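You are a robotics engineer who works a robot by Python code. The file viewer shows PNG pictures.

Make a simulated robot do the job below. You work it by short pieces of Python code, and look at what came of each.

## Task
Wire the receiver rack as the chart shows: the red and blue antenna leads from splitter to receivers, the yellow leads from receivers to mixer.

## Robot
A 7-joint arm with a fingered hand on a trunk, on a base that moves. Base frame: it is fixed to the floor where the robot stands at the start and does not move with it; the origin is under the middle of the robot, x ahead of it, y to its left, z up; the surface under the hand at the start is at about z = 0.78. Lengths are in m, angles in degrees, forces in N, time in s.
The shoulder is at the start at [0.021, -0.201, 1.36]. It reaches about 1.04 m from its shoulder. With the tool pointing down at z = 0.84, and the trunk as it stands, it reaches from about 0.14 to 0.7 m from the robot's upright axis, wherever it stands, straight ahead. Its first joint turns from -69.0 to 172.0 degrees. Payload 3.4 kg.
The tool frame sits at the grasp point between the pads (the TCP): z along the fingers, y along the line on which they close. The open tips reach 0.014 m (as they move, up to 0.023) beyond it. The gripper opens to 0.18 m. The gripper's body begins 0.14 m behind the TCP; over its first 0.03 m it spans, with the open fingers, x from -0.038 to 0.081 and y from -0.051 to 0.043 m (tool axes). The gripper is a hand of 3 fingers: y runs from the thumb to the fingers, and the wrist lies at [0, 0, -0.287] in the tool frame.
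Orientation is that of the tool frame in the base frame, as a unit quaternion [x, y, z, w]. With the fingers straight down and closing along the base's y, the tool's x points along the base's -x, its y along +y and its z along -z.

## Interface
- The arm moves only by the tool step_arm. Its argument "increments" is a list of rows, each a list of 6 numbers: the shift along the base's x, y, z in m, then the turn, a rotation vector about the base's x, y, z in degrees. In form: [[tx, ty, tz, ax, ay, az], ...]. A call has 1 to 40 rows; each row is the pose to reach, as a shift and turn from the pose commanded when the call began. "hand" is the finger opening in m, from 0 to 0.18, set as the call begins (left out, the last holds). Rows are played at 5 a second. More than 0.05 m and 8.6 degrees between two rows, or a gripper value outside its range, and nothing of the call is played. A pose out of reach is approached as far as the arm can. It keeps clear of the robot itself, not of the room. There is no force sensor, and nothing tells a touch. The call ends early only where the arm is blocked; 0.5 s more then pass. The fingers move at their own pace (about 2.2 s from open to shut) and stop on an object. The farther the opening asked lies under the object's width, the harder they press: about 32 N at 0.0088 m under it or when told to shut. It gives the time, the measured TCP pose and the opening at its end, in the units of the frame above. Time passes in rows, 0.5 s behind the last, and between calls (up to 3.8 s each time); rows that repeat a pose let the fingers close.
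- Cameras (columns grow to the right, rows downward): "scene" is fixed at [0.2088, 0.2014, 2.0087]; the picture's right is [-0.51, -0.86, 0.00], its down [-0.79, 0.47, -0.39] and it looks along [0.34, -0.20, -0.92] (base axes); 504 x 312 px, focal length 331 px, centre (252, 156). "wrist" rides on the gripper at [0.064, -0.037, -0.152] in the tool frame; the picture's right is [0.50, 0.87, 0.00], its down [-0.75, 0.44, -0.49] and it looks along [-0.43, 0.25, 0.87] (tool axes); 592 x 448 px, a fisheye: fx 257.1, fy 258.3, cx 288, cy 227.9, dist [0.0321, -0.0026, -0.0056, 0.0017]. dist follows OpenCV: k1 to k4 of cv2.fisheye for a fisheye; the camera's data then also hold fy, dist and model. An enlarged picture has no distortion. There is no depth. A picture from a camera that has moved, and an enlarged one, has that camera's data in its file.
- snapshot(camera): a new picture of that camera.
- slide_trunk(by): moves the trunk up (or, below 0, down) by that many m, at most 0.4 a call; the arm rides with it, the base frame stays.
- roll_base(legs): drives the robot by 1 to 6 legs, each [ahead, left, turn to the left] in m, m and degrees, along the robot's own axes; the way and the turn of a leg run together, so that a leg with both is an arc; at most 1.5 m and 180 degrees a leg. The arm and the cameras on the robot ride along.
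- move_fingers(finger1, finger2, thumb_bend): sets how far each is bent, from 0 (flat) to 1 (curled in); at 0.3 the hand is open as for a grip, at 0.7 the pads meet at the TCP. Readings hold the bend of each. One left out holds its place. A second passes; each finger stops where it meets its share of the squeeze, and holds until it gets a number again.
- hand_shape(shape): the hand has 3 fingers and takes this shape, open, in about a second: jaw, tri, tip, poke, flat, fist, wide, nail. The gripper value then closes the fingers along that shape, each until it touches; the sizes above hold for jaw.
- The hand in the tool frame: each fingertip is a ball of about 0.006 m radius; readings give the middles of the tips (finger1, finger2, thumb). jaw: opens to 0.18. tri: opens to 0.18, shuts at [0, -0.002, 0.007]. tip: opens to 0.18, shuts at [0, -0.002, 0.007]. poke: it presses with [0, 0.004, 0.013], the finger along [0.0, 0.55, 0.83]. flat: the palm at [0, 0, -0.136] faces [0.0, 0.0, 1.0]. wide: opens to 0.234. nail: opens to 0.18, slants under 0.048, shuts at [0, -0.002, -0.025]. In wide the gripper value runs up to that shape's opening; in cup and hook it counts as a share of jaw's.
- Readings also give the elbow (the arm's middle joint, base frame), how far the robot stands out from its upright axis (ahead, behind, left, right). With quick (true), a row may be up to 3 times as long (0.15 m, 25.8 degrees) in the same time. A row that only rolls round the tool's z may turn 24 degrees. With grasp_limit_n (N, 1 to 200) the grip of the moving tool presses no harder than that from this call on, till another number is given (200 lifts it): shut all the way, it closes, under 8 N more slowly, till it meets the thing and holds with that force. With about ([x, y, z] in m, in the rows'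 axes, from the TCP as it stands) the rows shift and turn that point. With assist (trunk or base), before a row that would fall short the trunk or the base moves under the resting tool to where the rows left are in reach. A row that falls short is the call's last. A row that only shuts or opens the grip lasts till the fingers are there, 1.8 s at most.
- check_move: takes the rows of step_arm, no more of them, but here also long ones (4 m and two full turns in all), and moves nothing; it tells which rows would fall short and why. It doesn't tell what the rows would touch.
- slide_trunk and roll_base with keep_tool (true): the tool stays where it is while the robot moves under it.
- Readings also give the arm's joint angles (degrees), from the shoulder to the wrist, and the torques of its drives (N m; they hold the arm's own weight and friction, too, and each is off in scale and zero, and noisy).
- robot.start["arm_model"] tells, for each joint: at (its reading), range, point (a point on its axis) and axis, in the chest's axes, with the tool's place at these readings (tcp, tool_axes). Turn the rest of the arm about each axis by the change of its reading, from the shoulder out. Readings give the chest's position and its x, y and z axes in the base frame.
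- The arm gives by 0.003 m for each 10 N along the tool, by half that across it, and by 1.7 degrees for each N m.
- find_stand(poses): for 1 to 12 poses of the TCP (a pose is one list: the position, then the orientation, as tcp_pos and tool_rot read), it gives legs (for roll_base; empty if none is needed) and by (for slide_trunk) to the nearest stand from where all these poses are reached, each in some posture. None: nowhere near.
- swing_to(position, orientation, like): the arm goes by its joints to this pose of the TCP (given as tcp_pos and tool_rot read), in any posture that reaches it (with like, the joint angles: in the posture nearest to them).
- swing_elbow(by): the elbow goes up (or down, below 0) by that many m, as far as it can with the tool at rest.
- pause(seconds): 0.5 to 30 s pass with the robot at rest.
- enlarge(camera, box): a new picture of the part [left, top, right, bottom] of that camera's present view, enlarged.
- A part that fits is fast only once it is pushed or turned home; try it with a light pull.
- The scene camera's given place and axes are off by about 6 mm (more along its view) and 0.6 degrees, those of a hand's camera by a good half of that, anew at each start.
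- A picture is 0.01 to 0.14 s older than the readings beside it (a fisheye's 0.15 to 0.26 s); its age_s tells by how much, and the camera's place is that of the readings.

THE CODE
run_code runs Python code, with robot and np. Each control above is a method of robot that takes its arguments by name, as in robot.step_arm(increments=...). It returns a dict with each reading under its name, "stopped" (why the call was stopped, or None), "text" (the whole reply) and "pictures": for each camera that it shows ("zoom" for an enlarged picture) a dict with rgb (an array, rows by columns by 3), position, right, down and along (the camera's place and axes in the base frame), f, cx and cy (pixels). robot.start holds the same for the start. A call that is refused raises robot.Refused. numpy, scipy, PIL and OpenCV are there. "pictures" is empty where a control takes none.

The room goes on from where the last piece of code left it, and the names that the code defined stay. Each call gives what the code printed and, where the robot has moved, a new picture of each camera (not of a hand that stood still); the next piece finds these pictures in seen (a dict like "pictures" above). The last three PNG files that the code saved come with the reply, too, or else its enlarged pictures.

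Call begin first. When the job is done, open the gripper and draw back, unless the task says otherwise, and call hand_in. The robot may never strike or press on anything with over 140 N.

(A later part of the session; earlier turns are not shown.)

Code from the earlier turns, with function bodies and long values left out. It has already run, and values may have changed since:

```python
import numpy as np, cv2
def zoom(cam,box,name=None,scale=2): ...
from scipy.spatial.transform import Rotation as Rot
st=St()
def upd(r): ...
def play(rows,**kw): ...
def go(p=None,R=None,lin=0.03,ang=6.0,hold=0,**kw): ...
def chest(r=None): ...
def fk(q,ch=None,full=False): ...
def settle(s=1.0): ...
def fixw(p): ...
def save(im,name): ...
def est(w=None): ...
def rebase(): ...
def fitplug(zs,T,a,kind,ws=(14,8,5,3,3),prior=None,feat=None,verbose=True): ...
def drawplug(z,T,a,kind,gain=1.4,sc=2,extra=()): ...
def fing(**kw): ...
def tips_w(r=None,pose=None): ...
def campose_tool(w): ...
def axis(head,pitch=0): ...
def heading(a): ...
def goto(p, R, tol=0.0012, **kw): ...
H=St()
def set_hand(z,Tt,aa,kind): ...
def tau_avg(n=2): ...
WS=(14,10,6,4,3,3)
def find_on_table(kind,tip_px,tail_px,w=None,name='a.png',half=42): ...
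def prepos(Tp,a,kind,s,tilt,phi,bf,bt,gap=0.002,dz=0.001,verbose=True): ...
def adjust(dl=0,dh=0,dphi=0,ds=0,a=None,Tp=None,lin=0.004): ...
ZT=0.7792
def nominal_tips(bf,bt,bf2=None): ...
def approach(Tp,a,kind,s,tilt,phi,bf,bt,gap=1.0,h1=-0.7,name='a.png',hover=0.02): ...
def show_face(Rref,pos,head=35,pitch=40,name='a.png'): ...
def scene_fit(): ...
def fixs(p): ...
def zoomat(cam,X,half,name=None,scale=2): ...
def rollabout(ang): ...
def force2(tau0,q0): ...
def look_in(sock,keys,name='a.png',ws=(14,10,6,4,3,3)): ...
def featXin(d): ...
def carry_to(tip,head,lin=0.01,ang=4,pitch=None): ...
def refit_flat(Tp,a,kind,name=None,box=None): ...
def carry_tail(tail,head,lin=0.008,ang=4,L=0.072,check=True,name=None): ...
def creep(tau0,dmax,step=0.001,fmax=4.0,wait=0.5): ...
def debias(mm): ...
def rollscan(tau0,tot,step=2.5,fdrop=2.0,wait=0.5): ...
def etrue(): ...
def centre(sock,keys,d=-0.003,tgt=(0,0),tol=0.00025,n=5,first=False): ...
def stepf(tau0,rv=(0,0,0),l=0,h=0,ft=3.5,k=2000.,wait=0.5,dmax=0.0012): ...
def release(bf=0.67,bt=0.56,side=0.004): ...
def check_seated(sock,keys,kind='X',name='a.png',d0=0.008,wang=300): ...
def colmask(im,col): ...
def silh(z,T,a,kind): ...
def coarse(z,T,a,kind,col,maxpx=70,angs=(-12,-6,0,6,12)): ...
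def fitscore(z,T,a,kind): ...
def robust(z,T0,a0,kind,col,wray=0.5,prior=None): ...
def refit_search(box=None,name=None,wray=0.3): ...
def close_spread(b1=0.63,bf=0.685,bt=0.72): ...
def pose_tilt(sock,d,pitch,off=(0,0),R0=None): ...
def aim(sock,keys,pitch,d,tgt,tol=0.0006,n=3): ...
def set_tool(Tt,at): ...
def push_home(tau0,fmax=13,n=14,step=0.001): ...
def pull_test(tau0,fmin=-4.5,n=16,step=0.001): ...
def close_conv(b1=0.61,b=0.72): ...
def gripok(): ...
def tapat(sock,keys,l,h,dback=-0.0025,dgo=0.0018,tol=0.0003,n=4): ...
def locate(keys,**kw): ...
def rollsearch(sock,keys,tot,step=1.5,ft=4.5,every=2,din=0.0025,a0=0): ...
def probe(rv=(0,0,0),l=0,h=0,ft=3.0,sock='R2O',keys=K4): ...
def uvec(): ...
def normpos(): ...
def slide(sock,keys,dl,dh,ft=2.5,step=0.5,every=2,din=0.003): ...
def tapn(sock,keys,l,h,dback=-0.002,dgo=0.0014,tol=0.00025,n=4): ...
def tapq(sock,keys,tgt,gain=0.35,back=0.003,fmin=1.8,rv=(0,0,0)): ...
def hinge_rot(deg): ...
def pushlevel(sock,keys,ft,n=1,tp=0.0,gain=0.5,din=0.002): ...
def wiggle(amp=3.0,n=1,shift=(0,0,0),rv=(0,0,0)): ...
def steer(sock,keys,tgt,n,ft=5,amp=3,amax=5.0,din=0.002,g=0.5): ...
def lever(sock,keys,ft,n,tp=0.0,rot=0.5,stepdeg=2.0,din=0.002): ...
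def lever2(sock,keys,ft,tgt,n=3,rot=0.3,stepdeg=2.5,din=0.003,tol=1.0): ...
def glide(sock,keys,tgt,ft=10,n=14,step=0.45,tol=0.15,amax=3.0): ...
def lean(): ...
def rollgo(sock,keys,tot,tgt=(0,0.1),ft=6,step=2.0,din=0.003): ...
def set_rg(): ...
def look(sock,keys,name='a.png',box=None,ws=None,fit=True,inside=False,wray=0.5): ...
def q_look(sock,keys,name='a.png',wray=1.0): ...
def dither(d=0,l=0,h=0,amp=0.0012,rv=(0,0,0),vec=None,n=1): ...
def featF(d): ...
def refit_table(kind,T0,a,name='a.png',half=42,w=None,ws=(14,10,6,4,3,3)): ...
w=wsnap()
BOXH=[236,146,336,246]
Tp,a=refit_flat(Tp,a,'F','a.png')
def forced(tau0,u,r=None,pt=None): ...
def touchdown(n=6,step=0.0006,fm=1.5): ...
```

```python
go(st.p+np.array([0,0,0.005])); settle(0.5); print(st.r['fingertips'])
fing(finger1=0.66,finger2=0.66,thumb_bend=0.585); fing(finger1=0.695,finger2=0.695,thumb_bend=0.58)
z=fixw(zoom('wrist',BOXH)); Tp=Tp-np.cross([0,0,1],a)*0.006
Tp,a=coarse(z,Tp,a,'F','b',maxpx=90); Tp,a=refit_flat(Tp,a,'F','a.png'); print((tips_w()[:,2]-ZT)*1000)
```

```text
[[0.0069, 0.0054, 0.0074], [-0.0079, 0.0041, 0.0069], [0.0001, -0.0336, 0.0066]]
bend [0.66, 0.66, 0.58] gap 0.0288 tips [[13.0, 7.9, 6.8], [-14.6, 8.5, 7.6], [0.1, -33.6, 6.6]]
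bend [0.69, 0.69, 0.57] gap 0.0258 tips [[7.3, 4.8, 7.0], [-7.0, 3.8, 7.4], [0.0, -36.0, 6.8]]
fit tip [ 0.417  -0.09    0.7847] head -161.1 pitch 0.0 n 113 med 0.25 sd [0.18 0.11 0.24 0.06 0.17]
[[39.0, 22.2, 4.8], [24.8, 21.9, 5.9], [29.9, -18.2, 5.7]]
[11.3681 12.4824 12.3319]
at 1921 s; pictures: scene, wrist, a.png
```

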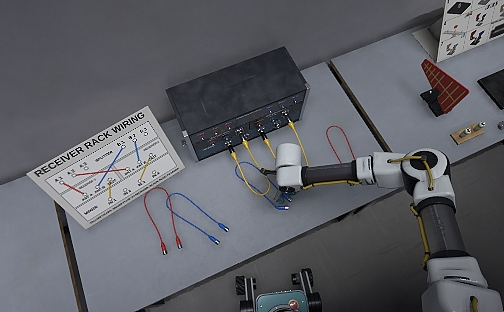

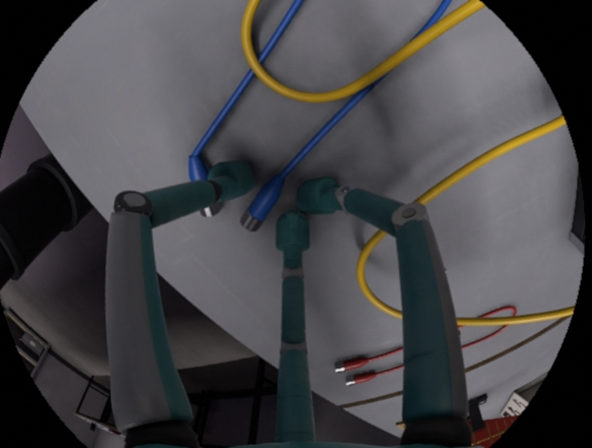

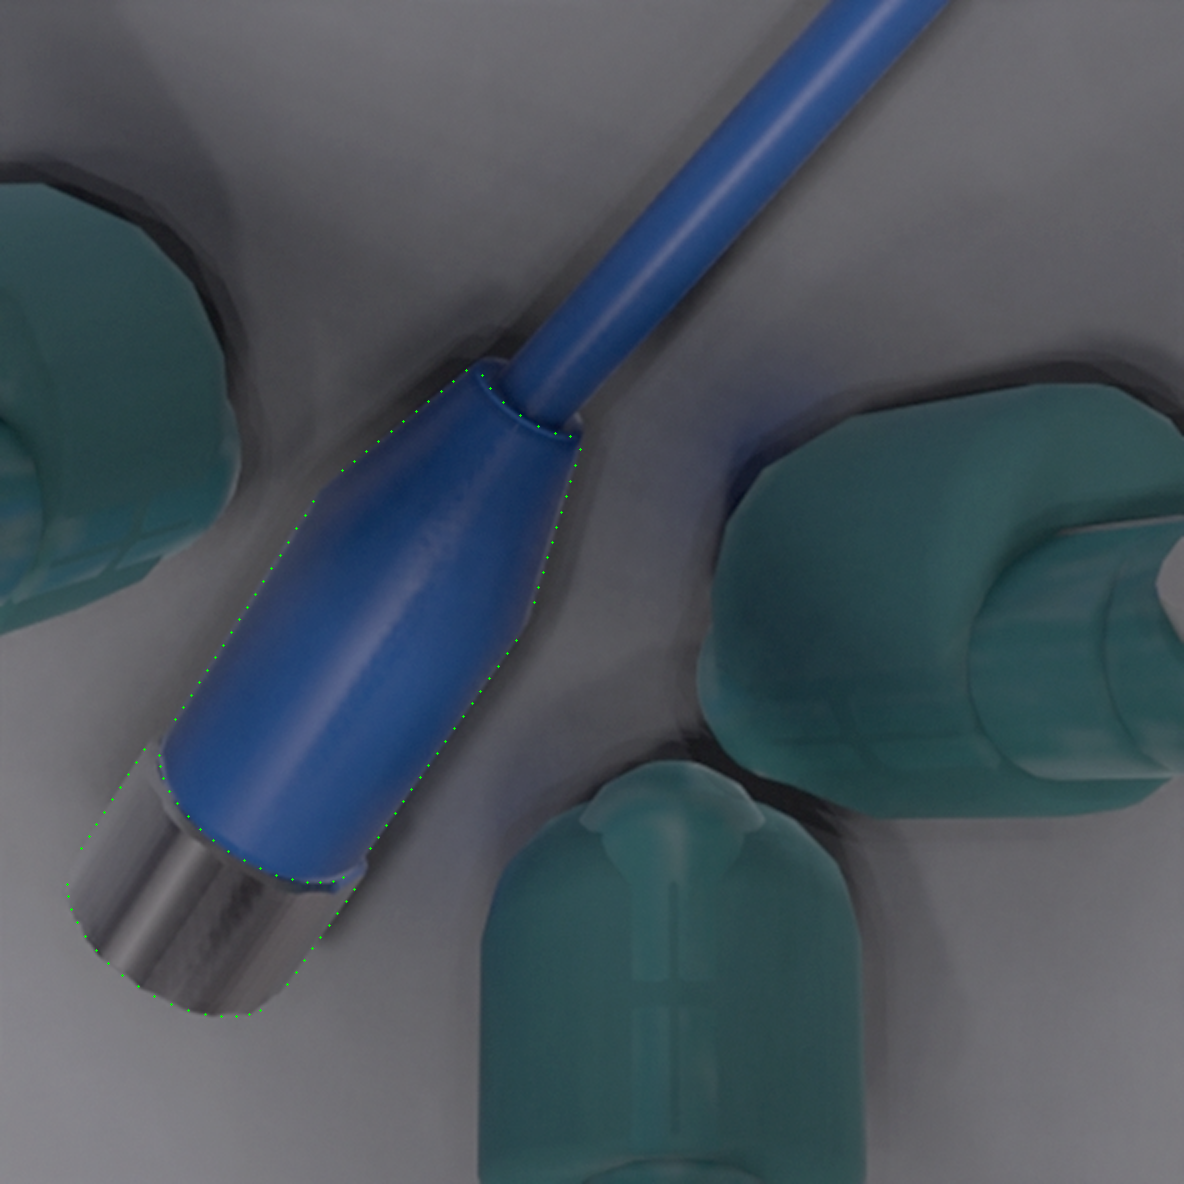

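```python
def fine_place(Tp,a,kind,s,bf,bt,l1,h1,n=4,name='a.png'):
    nt=nominal_tips(bf,bt)
    for it in range(n):
        z=fixw(zoom('wrist',BOXH)); h=ZT+(0.0093 if kind=='X' else 0.0066)
        Tp,a=fitplug([z],Tp,a,kind,ws=(20,)+WS,prior=lambda T,a:[(T[2]-h)*1000*3,a[2]*100],verbose=False); set_hand(z,Tp,a,kind)
        a0=axis(heading(a)); p,R=campose_tool(z); l=np.cross([0,0,1],a0)
        rel_=np.array([[-(t-Tp)@a0,(t-Tp)@l,t[2]-Tp[2]] for t in p+R.apply(nt)])*1000
        dyaw=(heading(a)-heading(R.apply([-1,0,0]))+180)%360-180
        print('  tips (s,l,h)',rel_.round(1).tolist(),'head %.1f dyaw %.1f z %.4f'%(heading(a),dyaw,Tp[2]))
        dl=l1-rel_[:2,1].mean(); dh=h1-rel_[:,2].min(); ds=s-rel_[2,0]
        if (abs(dl)<1 and abs(dh)<0.6 and abs(ds)<1.2 and abs(dyaw)<3) or it==n-1: break
        if dh<-1.5: dh+=0.7
        dR=Rot.from_euler('z',dyaw if abs(dyaw)>1.5 else 0,degrees=True); C=st.p+st.R.apply([0,-0.01,0.007])
        pn=C+dR.apply(st.p-C)+l*dl/1000-a0*ds/1000
        if np.hypot(dl,ds)>2.5: go(pn,dR*st.R,lin=0.004)
        go(pn+np.array([0,0,dh/1000]),dR*st.R,lin=0.002); settle(0.8)
    if name: save(drawplug(z,Tp,a,kind),name)
    return Tp,a
Tp,a=fine_place(Tp,a,'F',23,0.695,0.58,15.3,1.4); print(st.r['fingertips'],(tips_w()[:,2]-ZT)*1000)
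```

```text
tips (s,l,h) [[37.9, 21.4, 4.1], [24.8, 22.0, 5.5], [29.6, -16.1, 4.7]] head -161.1 dyaw -2.7 z 0.7851
  tips (s,l,h) [[30.0, 15.9, 2.0], [16.9, 15.3, 3.5], [25.2, -22.2, 2.8]] head -161.0 dyaw 2.5 z 0.7857
  tips (s,l,h) [[29.1, 15.7, 1.9], [16.0, 15.7, 3.3], [22.6, -22.1, 2.4]] head -161.0 dyaw 0.1 z 0.7855
[[0.0073, 0.0048, 0.007], [-0.007, 0.0038, 0.0074], [0.0, -0.036, 0.0068]] [ 9.3095 10.3642 10.1129]
at 1925 s; pictures: scene, wrist, a.png
```

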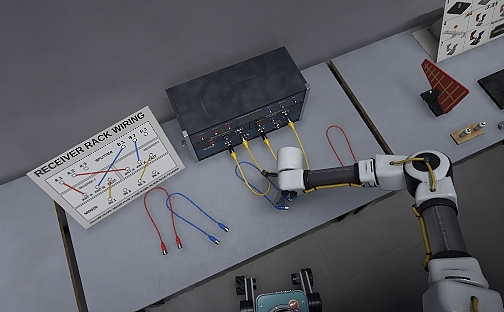

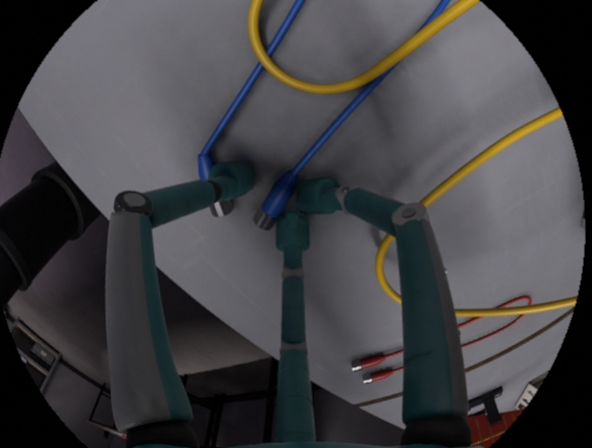

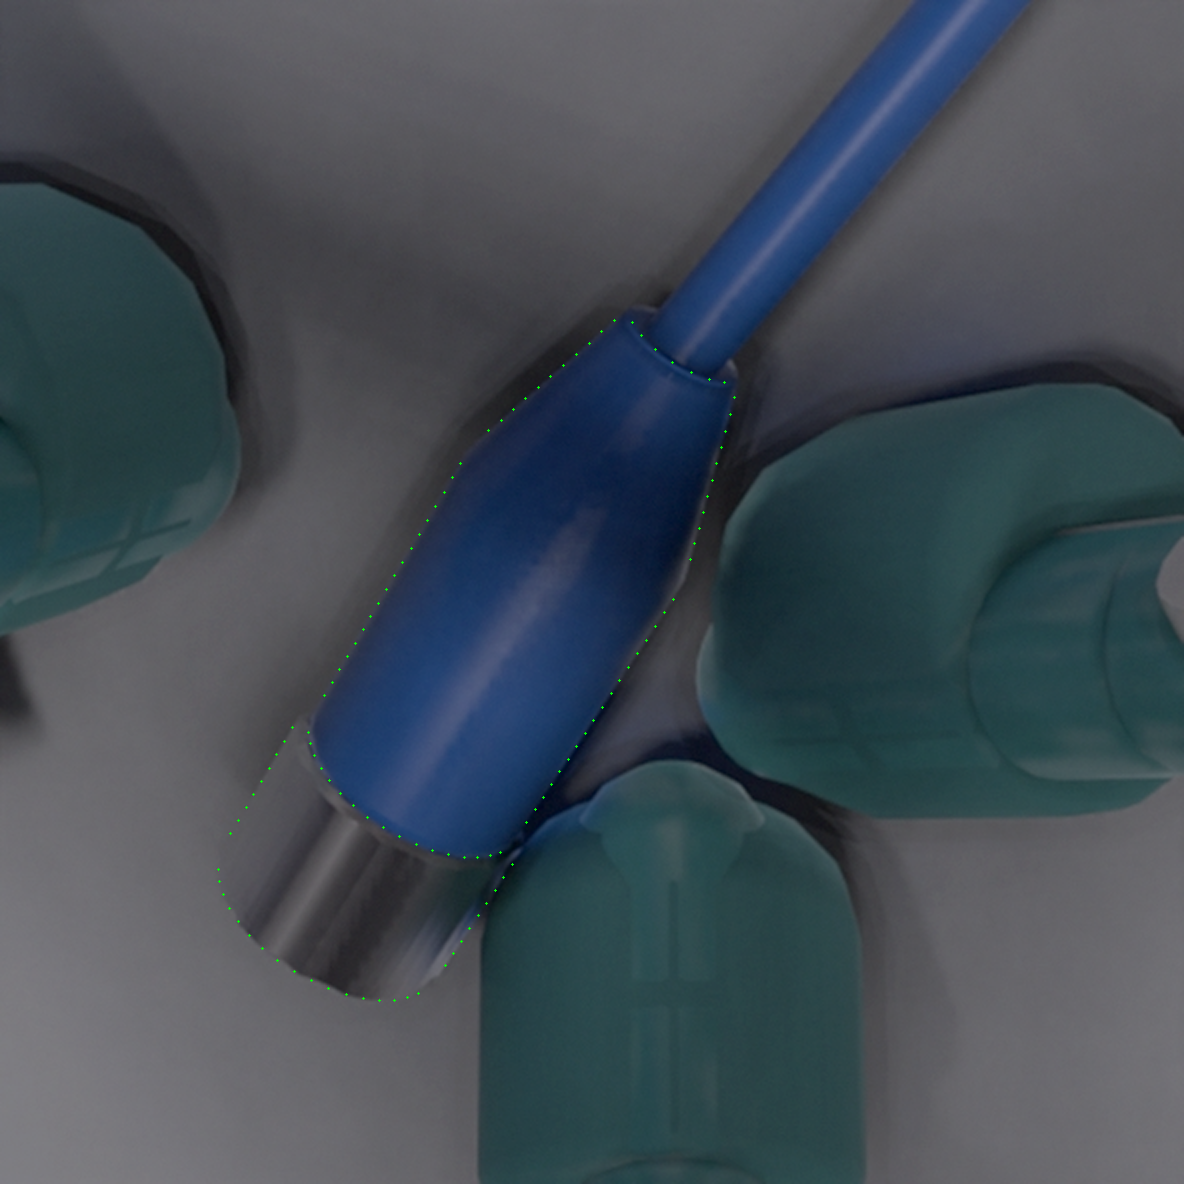

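```python
go(st.p-np.array([0,0,0.0007])); settle(0.6); print((tips_w()[:,2]-ZT)*1000)
fing(thumb_bend=0.615); fing(thumb_bend=0.648)
go(st.p+np.array([0,0,0.006]),lin=0.003); settle(0.5); refit_search(name='b.png')
fing(finger1=0.72,finger2=0.72,thumb_bend=0.72); settle(0.6); settle(0.6); print(st.r['bend'],st.r['fingertips'])
z,Tt,aa=refit_search(name='a.png'); print(Tt[2]-ZT,heading(aa),np.degrees(np.arcsin(aa[2])))
```

```text
[ 9.2348 10.3699  9.9621]
bend [0.69, 0.69, 0.61] gap 0.0163 tips [[8.2, 4.1, 6.2], [-7.0, 3.8, 7.4], [0.2, -26.0, 6.4]]
bend [0.69, 0.69, 0.64] gap 0.0128 tips [[8.3, 6.2, 7.2], [-6.0, 7.5, 6.2], [-0.6, -21.2, 8.4]]
  score 56 in tool: tip [-24.6  -9.1  10.8] axis [-0.997 -0.075  0.015] moved [-2.4  2.8 -1.4] turned 6.9
bend [0.7, 0.72, 0.67] gap 0.007 tips [[8.6, 0.5, 7.8], [-0.4, 2.2, 4.5], [0.2, -19.3, 9.5]]
[0.7, 0.72, 0.67] [[0.0086, 0.0005, 0.0078], [-0.0004, 0.0022, 0.0045], [0.0002, -0.0193, 0.0095]]
  score 39 in tool: tip [-22.6  -5.3  11.2] axis [-0.986  0.159  0.058] moved [2.  3.9 0.5] turned 13.7
0.01344875217084085 -151.90858796451738 2.671039917485499
at 1933 s; pictures: scene, wrist, b.png, a.png
```

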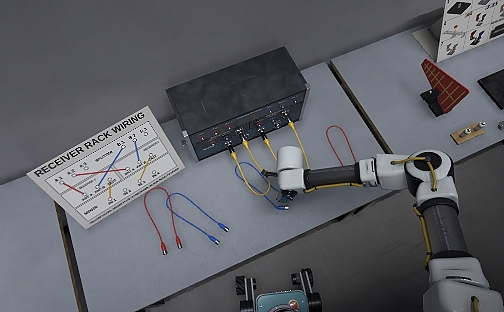

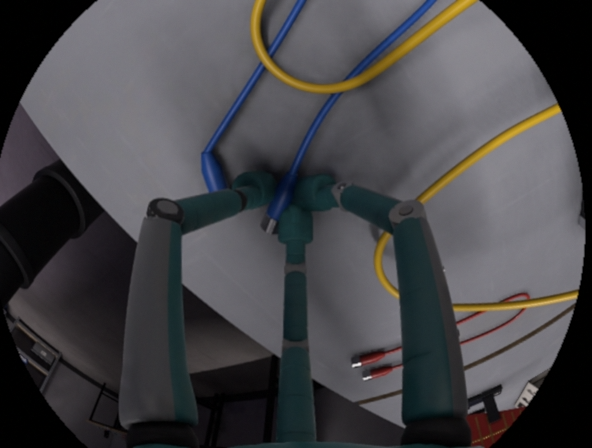

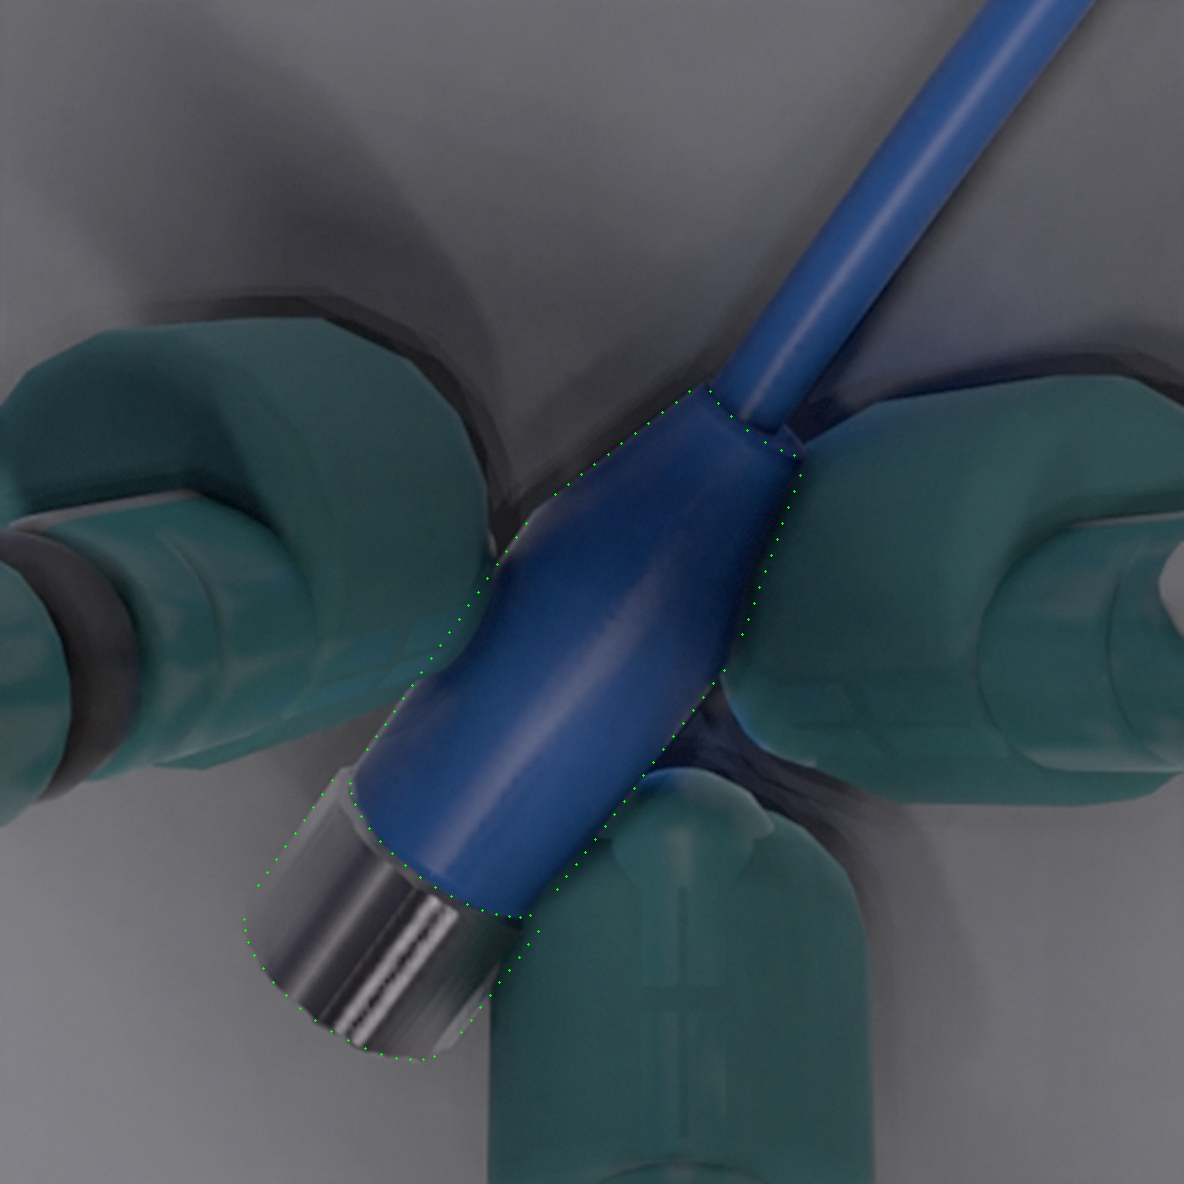

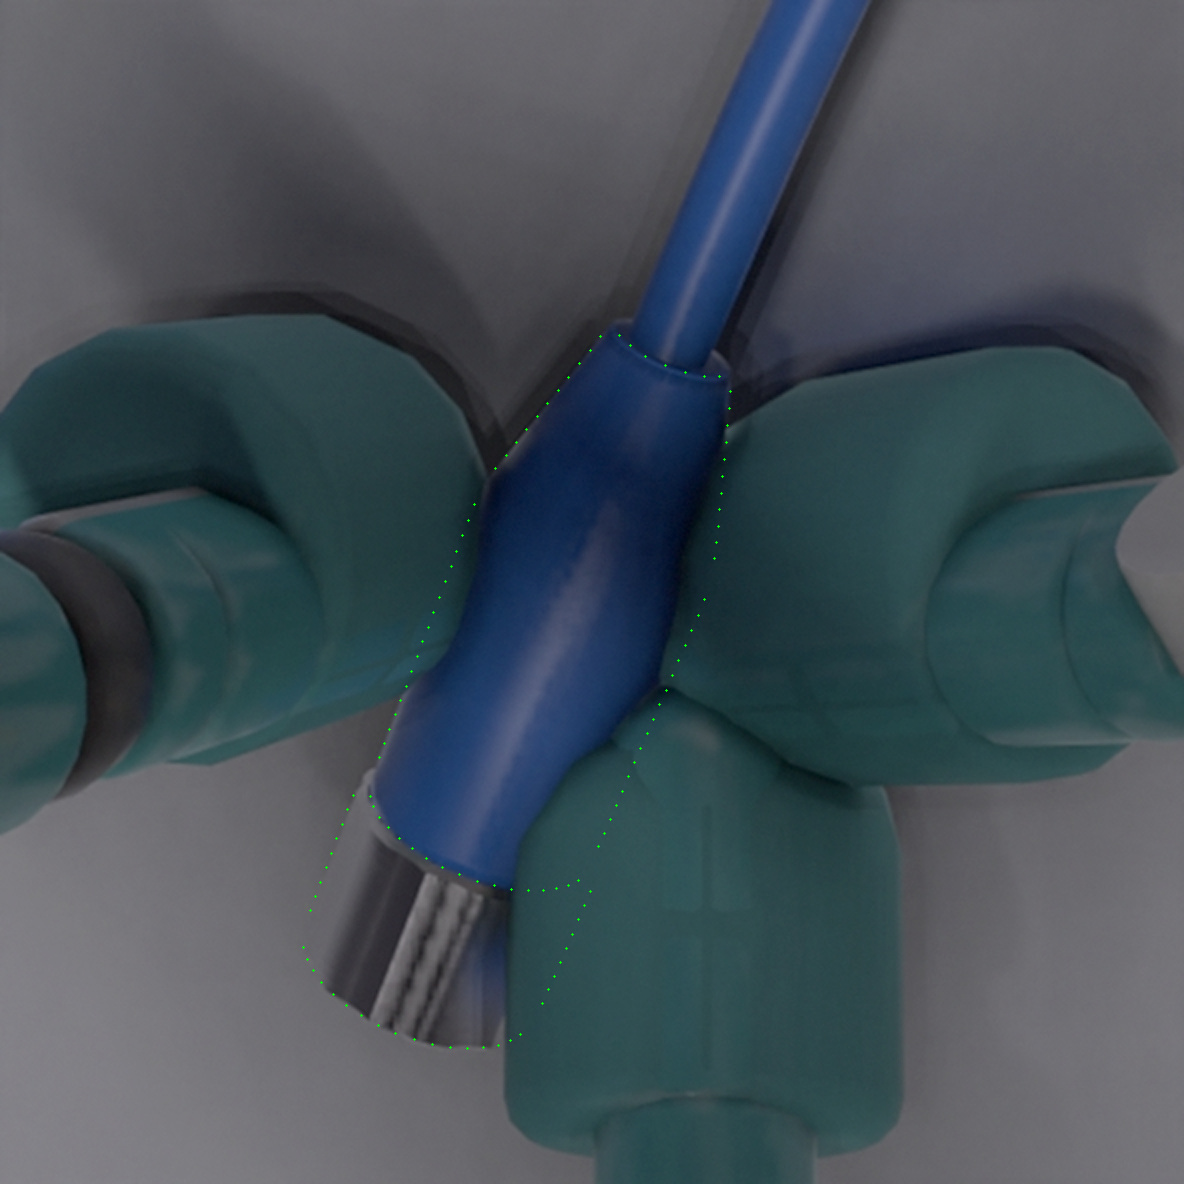

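```python
fing(finger1=0.70,finger2=0.695,thumb_bend=0.66); settle(0.6); settle(0.6); print(st.r['bend'],st.r['fingertips'])
z,Tt,aa=refit_search(name='a.png'); print(Tt[2]-ZT,heading(aa),np.degrees(np.arcsin(aa[2])))
```

```text
bend [0.69, 0.69, 0.67] gap 0.006 tips [[7.0, 4.8, 7.7], [-7.1, 6.3, 6.4], [-0.2, -15.3, 8.1]]
[0.7, 0.69, 0.66] [[0.0068, 0.0029, 0.0069], [-0.0085, 0.0034, 0.006], [-0.0004, -0.0161, 0.0081]]
  score 48 in tool: tip [-24.3  -6.7  17.1] axis [-0.993  0.026  0.112] moved [-1.7 -1.4  5.9] turned 8.2
0.008221198374856797 -159.57082854150565 -0.39318186957641527
at 1935 s; pictures: scene, wrist, a.png
```

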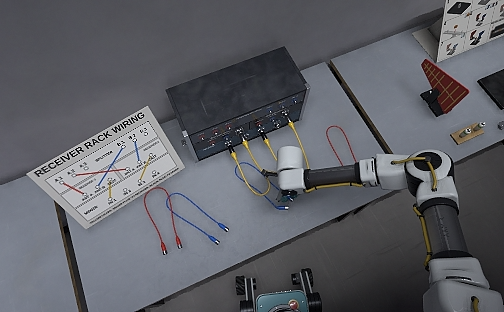

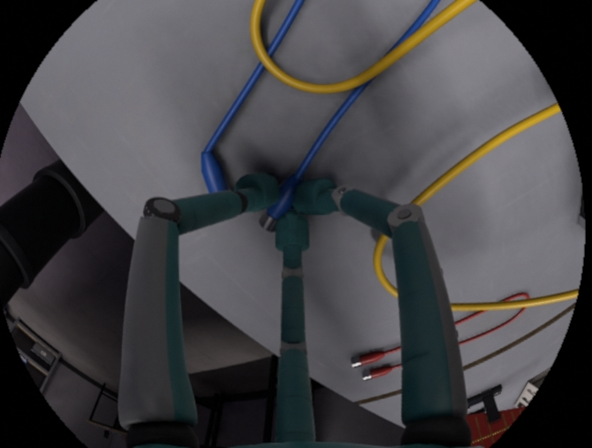

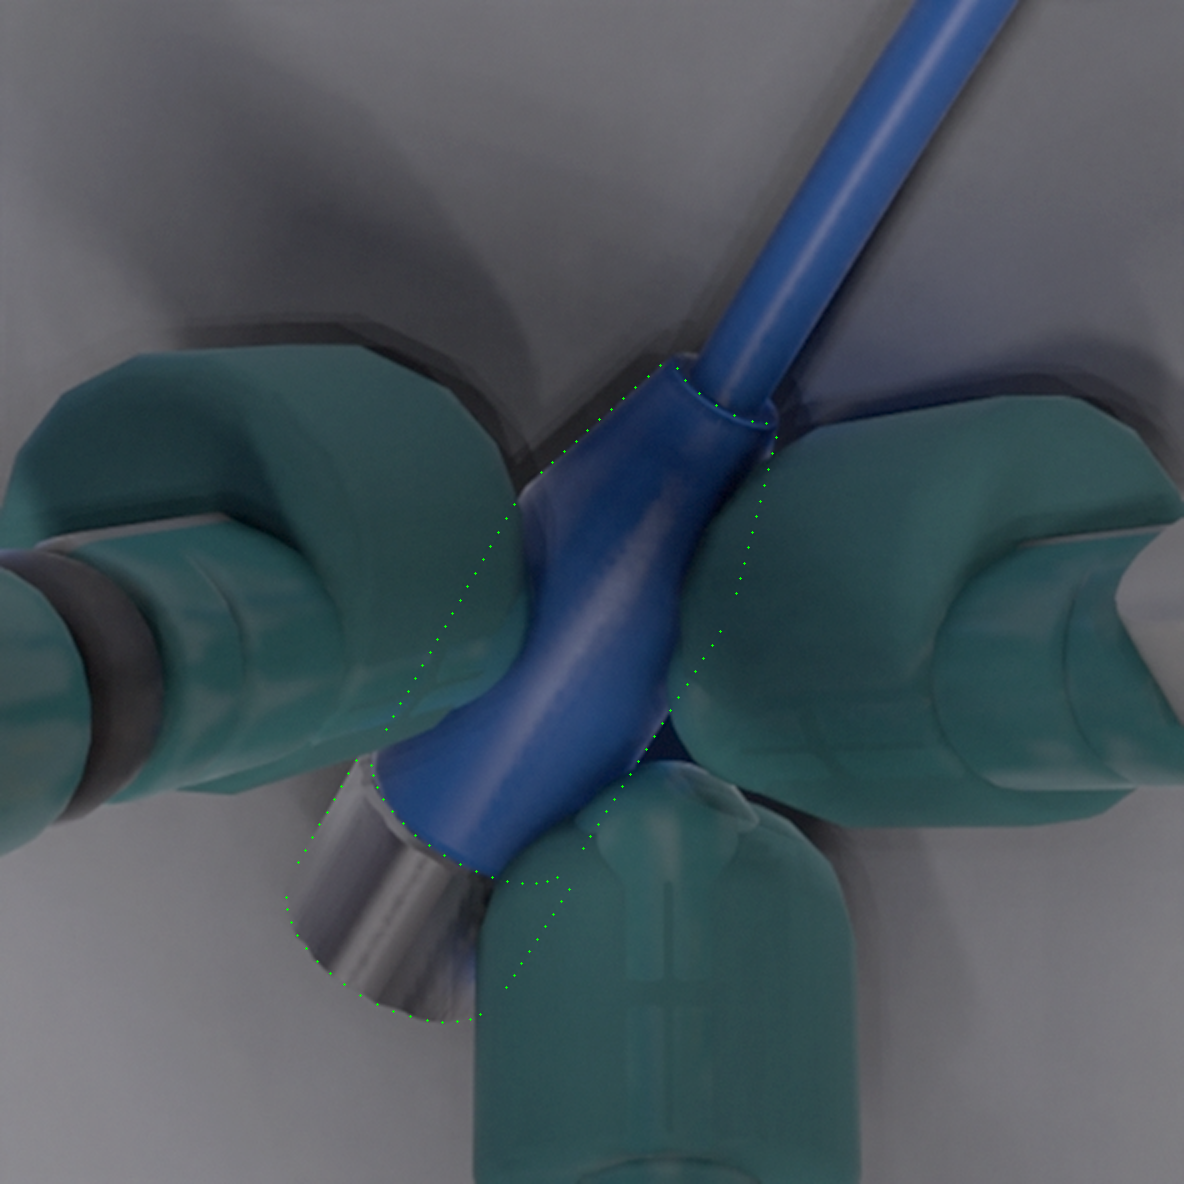

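```python
go(st.p+np.array([0,0,0.002])); fing(finger1=0.70,finger2=0.70,thumb_bend=0.585)
z=fixw(zoom('wrist',BOXH)); Tp,a=Tt,axis(heading(aa)); Tp,a=coarse(z,Tp,a,'F','b',maxpx=60)
go(None,Rot.from_rotvec(np.cross([0,0,1],a)*np.radians(4))*st.R); settle(0.5); print(st.R.apply([0,0,1]))
Tp,a=fine_place(Tp,a,'F',22.5,0.70,0.585,15.0,1.0,n=5); print(st.r['fingertips'],(tips_w()[:,2]-ZT)*1000)
```

```text
bend [0.7, 0.7, 0.58] gap 0.0221 tips [[6.8, 2.9, 6.9], [-6.5, 4.5, 8.4], [0.0, -34.0, 7.1]]
[-0.0336 -0.0097 -0.9994]
  tips (s,l,h) [[31.7, 12.2, 8.9], [20.5, 12.4, 9.4], [25.3, -23.8, 9.0]] head -162.3 dyaw -1.2 z 0.7855
  tips (s,l,h) [[28.3, 14.7, 2.1], [17.1, 14.9, 2.6], [22.0, -21.3, 2.3]] head -162.2 dyaw -1.1 z 0.7853
  tips (s,l,h) [[29.0, 14.3, 2.0], [17.8, 14.6, 2.4], [22.6, -21.7, 2.2]] head -162.3 dyaw -1.2 z 0.7855
  tips (s,l,h) [[29.5, 15.1, 1.8], [18.3, 15.3, 2.3], [23.2, -20.9, 2.0]] head -162.2 dyaw -1.1 z 0.7853
  tips (s,l,h) [[29.7, 15.6, 1.0], [18.4, 15.8, 1.4], [23.1, -20.4, 1.2]] head -162.7 dyaw -1.5 z 0.7852
[[0.0057, 0.0072, 0.0059], [-0.0062, 0.0031, 0.0075], [0.0003, -0.0332, 0.0066]] [9.6836 8.5231 9.2586]
at 1945 s; pictures: scene, wrist, a.png
```

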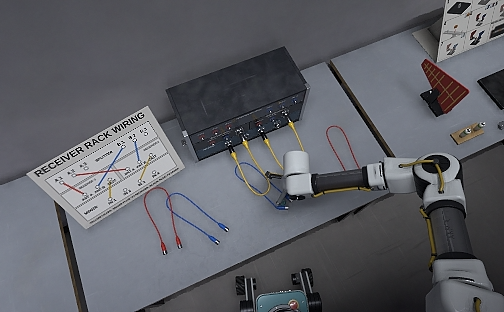

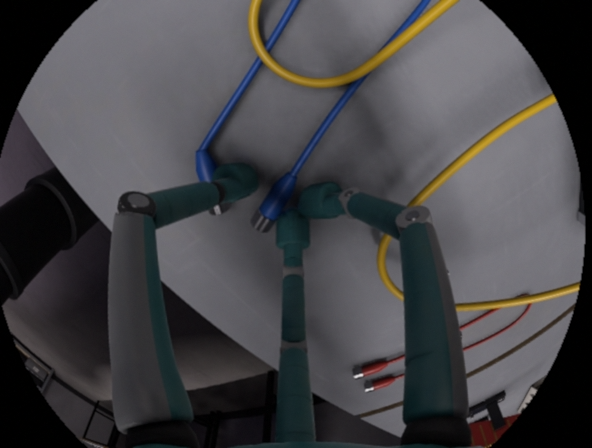

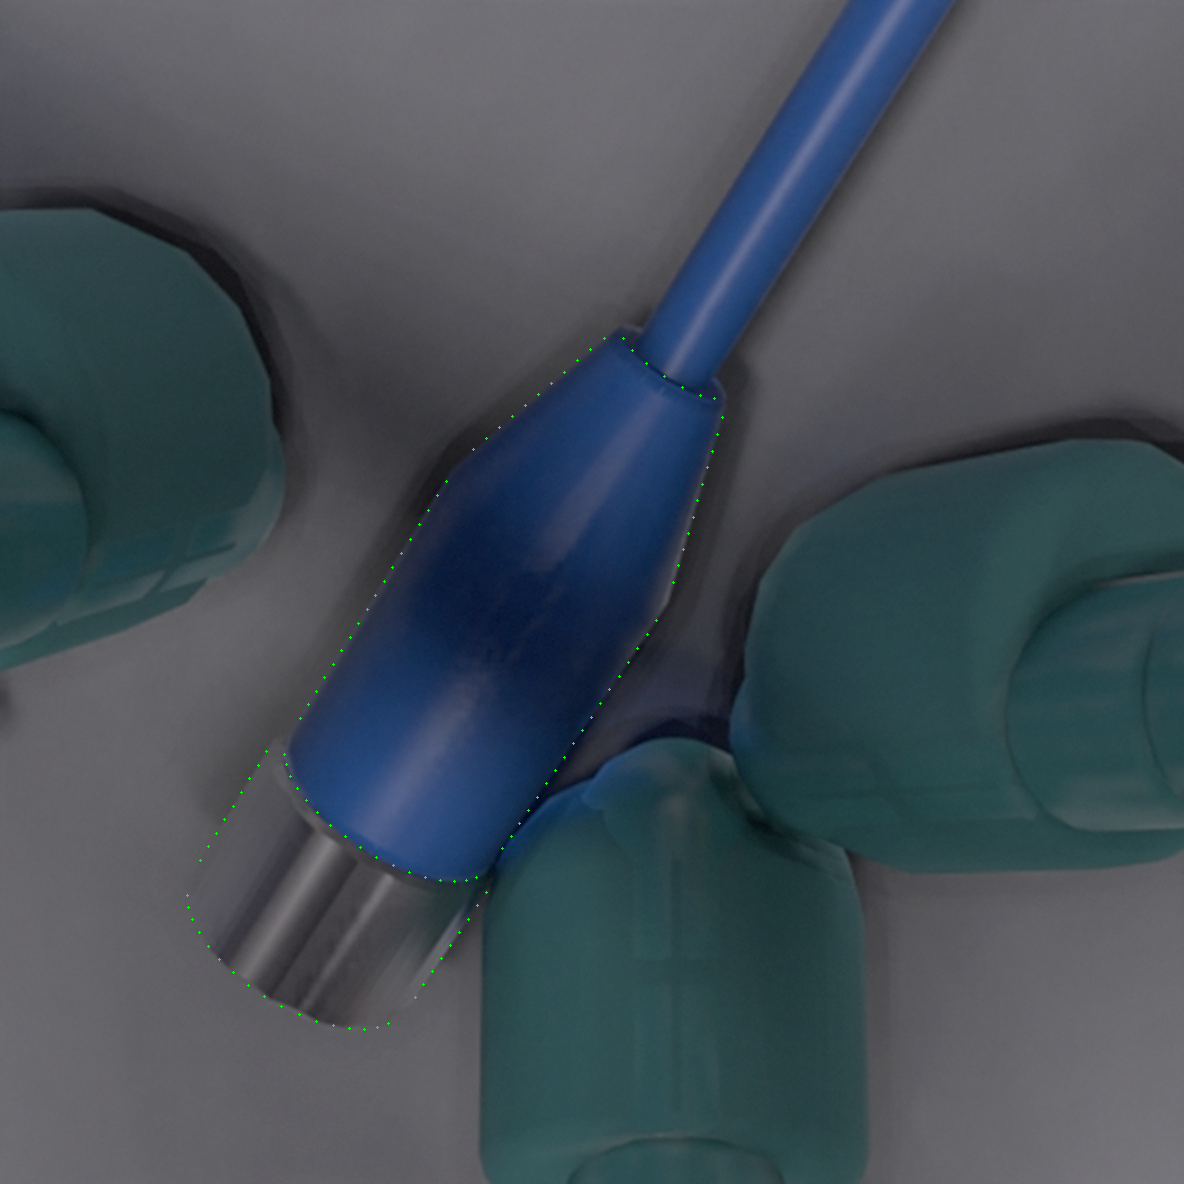

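```python
go(st.p+np.array([0,0,0.03]),lin=0.006)
r=upd(robot.hand_shape(shape='nail')); print(r['fingertips'],r['bend'],r['finger_gap'])
ims=[]
for o in (0.05,0.035,0.024,0.012):
    r=play([(st.p,st.R)]*3,hand=o); settle(0.5); print(o,st.r['fingertips'],st.r['bend'],st.r['finger_gap']); ims.append(zoom('wrist',[180,60,420,300])['rgb'])
save(np.vstack([np.hstack(ims[:2]),np.hstack(ims[2:])]),'a.png')
```

```text
[[0.0826, 0.0483, 0.0081], [-0.0826, 0.0482, 0.0082], [-0.0006, -0.0964, 0.0071]] [0.3, 0.3, 0.3] 0.1794
0.05 [[0.0272, 0.016, -0.0222], [-0.0273, 0.0164, -0.0224], [0.0001, -0.0312, -0.0225]] [0.62, 0.63, 0.48] 0.0501
0.035 [[0.0215, 0.0117, -0.0254], [-0.0201, 0.0121, -0.0243], [-0.0006, -0.0236, -0.0248]] [0.67, 0.67, 0.48] 0.0352
0.024 [[0.0158, 0.0091, -0.025], [-0.0157, 0.0091, -0.0253], [-0.0003, -0.019, -0.0249]] [0.7, 0.7, 0.48] 0.0236
0.012 [[0.011, 0.0055, -0.0248], [-0.0106, 0.0062, -0.0246], [-0.0003, -0.0119, -0.0252]] [0.72, 0.72, 0.48] 0.0122
at 1955 s; pictures: scene, wrist, a.png
```

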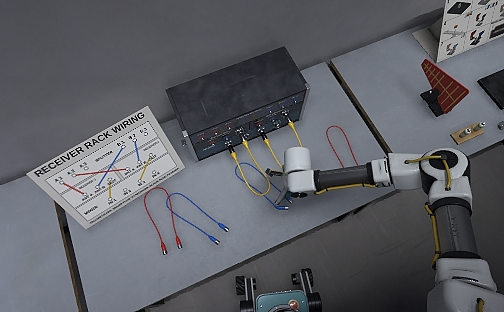

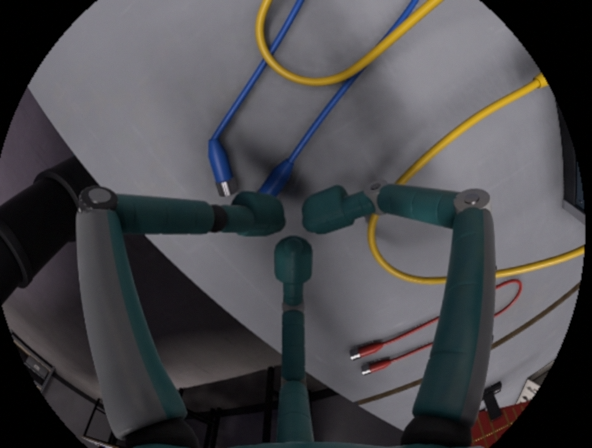

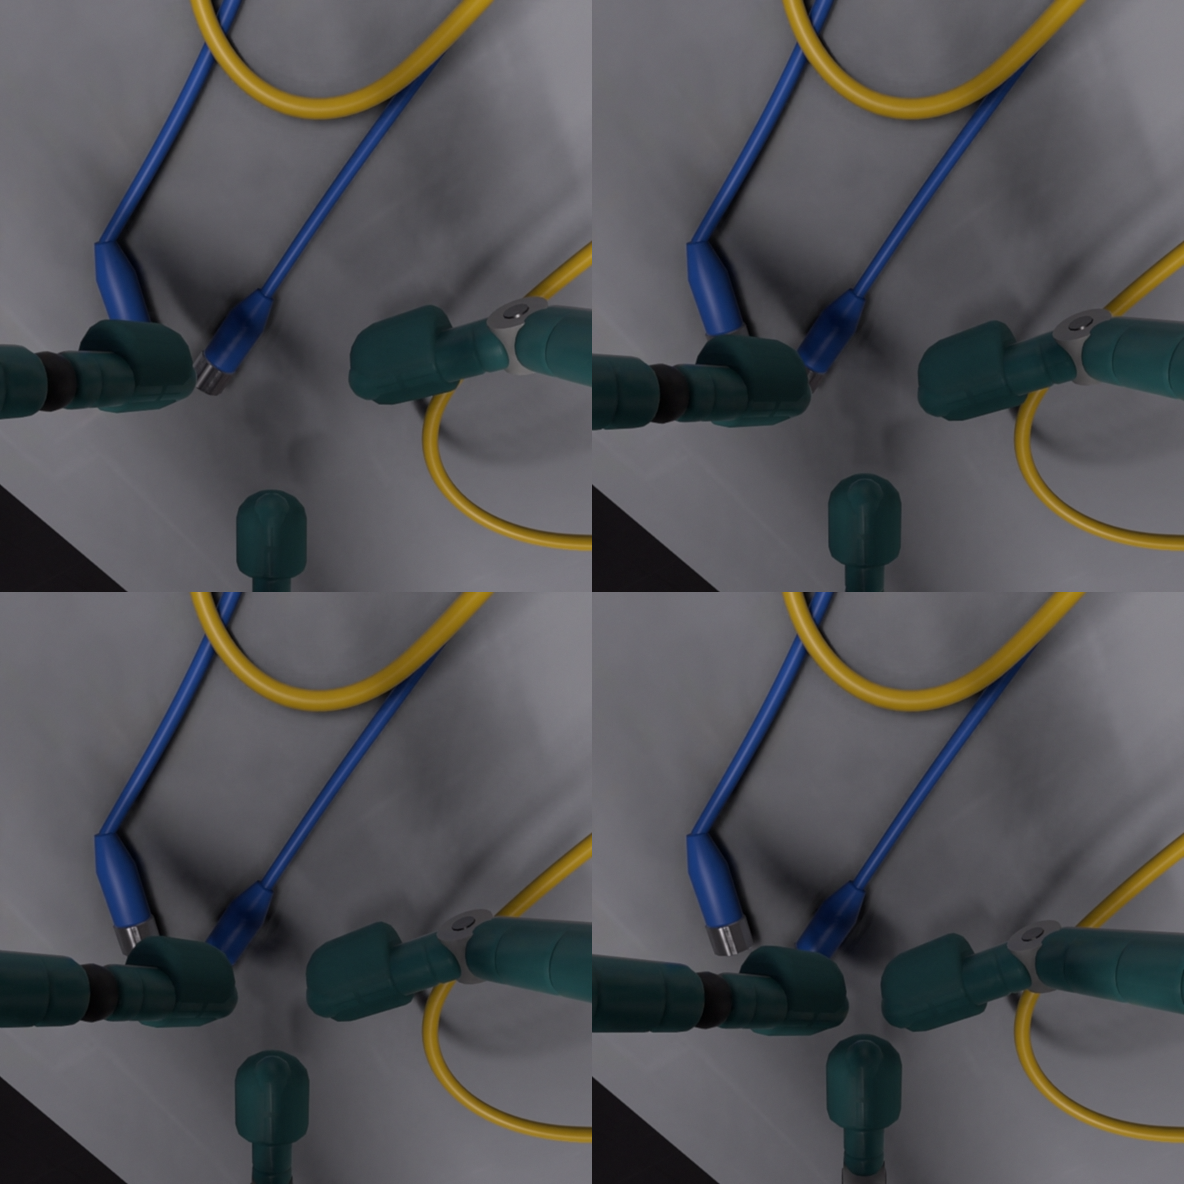

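```python
go(st.p+np.array([0,0,0.04])); r=upd(robot.hand_shape(shape='jaw')); fing(finger1=0.62,finger2=0.62,thumb_bend=0.58); fing(finger1=0.70,finger2=0.70,thumb_bend=0.585)
def graspF(Tp,a,tilt=3,s=22.5,bf=0.70,bt=0.585,h1=1.8,l1=15.0,hover=0.02):
    pg,Rg=prepos(Tp,a,'F',s/1000,tilt,0,bf,bt,gap=0.003)
    goto(pg+[0,0,hover],Rg,lin=0.015); rebase()
    Tp,a=refit_table('F',Tp,a,None,half=36,ws=(20,)+WS); pg,Rg=prepos(Tp,a,'F',s/1000,tilt,0,bf,bt,gap=0.003)
    goto(pg+[0,0,0.005],Rg,lin=0.006)
    Tp,a=fine_place(Tp,a,'F',s,bf,bt,l1,h1,n=5); print(st.r['fingertips'],(tips_w()[:,2]-ZT)*1000); return Tp,a
def closeF(b=0.665,name='a.png'):
    fing(thumb_bend=0.615); fing(thumb_bend=b); settle(0.5)
    go(st.p+np.array([0,0,0.008]),lin=0.003); settle(0.6); print(st.r['bend'],st.r['fingertips'])
    z,Tt,aa=refit_search(name=name); print('  height %.1f head %.1f pitch %.1f'%((Tt[2]-ZT)*1000,heading(aa),np.degrees(np.arcsin(aa[2]))),'z at grip %.1f'%((H.Tt-H.at*H.Tt[0]/H.at[0])[2]*1000))
Tp,a=graspF(Tp,a); closeF()
```

```text
bend [0.62, 0.62, 0.57] gap 0.0379 tips [[21.3, 11.8, 8.2], [-20.5, 12.2, 7.0], [0.5, -36.7, 7.1]]
bend [0.7, 0.7, 0.58] gap 0.0226 tips [[6.4, 3.2, 8.1], [-6.4, 3.1, 6.9], [0.1, -33.4, 6.6]]
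fit tip [ 0.4144 -0.0921  0.7865] head -160.9 pitch -0.1 n 23 med 0.58 sd [0.28 0.15 0.44 0.18 0.41]
  tips (s,l,h) [[27.8, 18.2, 7.6], [16.6, 17.2, 8.2], [25.2, -18.3, 7.9]] head -156.4 dyaw 4.8 z 0.7858
  tips (s,l,h) [[26.9, 14.7, 1.4], [15.9, 16.8, 2.0], [14.7, -19.8, 1.8]] head -162.1 dyaw -10.8 z 0.7857
  tips (s,l,h) [[33.3, 17.0, 2.4], [22.2, 15.5, 3.0], [32.4, -19.6, 2.8]] head -165.4 dyaw 7.4 z 0.7851
  tips (s,l,h) [[26.0, 14.2, 1.7], [14.8, 15.7, 2.2], [15.7, -20.9, 1.9]] head -165.8 dyaw -7.5 z 0.7853
  tips (s,l,h) [[30.1, 15.6, 1.7], [19.0, 14.1, 2.3], [29.4, -20.9, 2.1]] head -165.5 dyaw 7.8 z 0.7856
[[0.0059, 0.0035, 0.0077], [-0.006, 0.0029, 0.0071], [0.0001, -0.0334, 0.0066]] [7.6883 8.9307 9.1458]
bend [0.7, 0.7, 0.61] gap 0.0157 tips [[5.9, 3.5, 7.7], [-6.0, 2.9, 7.1], [0.1, -26.7, 7.5]]
bend [0.7, 0.7, 0.65] gap 0.0074 tips [[5.4, 3.5, 7.8], [-5.5, 3.8, 6.7], [-0.5, -17.3, 6.9]]
[0.7, 0.7, 0.65] [[0.0054, 0.0035, 0.0078], [-0.0055, 0.0038, 0.0067], [-0.0005, -0.0173, 0.0069]]
  score 38 in tool: tip [-28.1  -5.4  13. ] axis [-0.998  0.064  0.002] moved [-1.9  2.7  2.2] turned 5.0
  height 14.2 head -169.5 pitch 3.0 z at grip 12.9
at 1979 s; pictures: scene, wrist, a.png
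```

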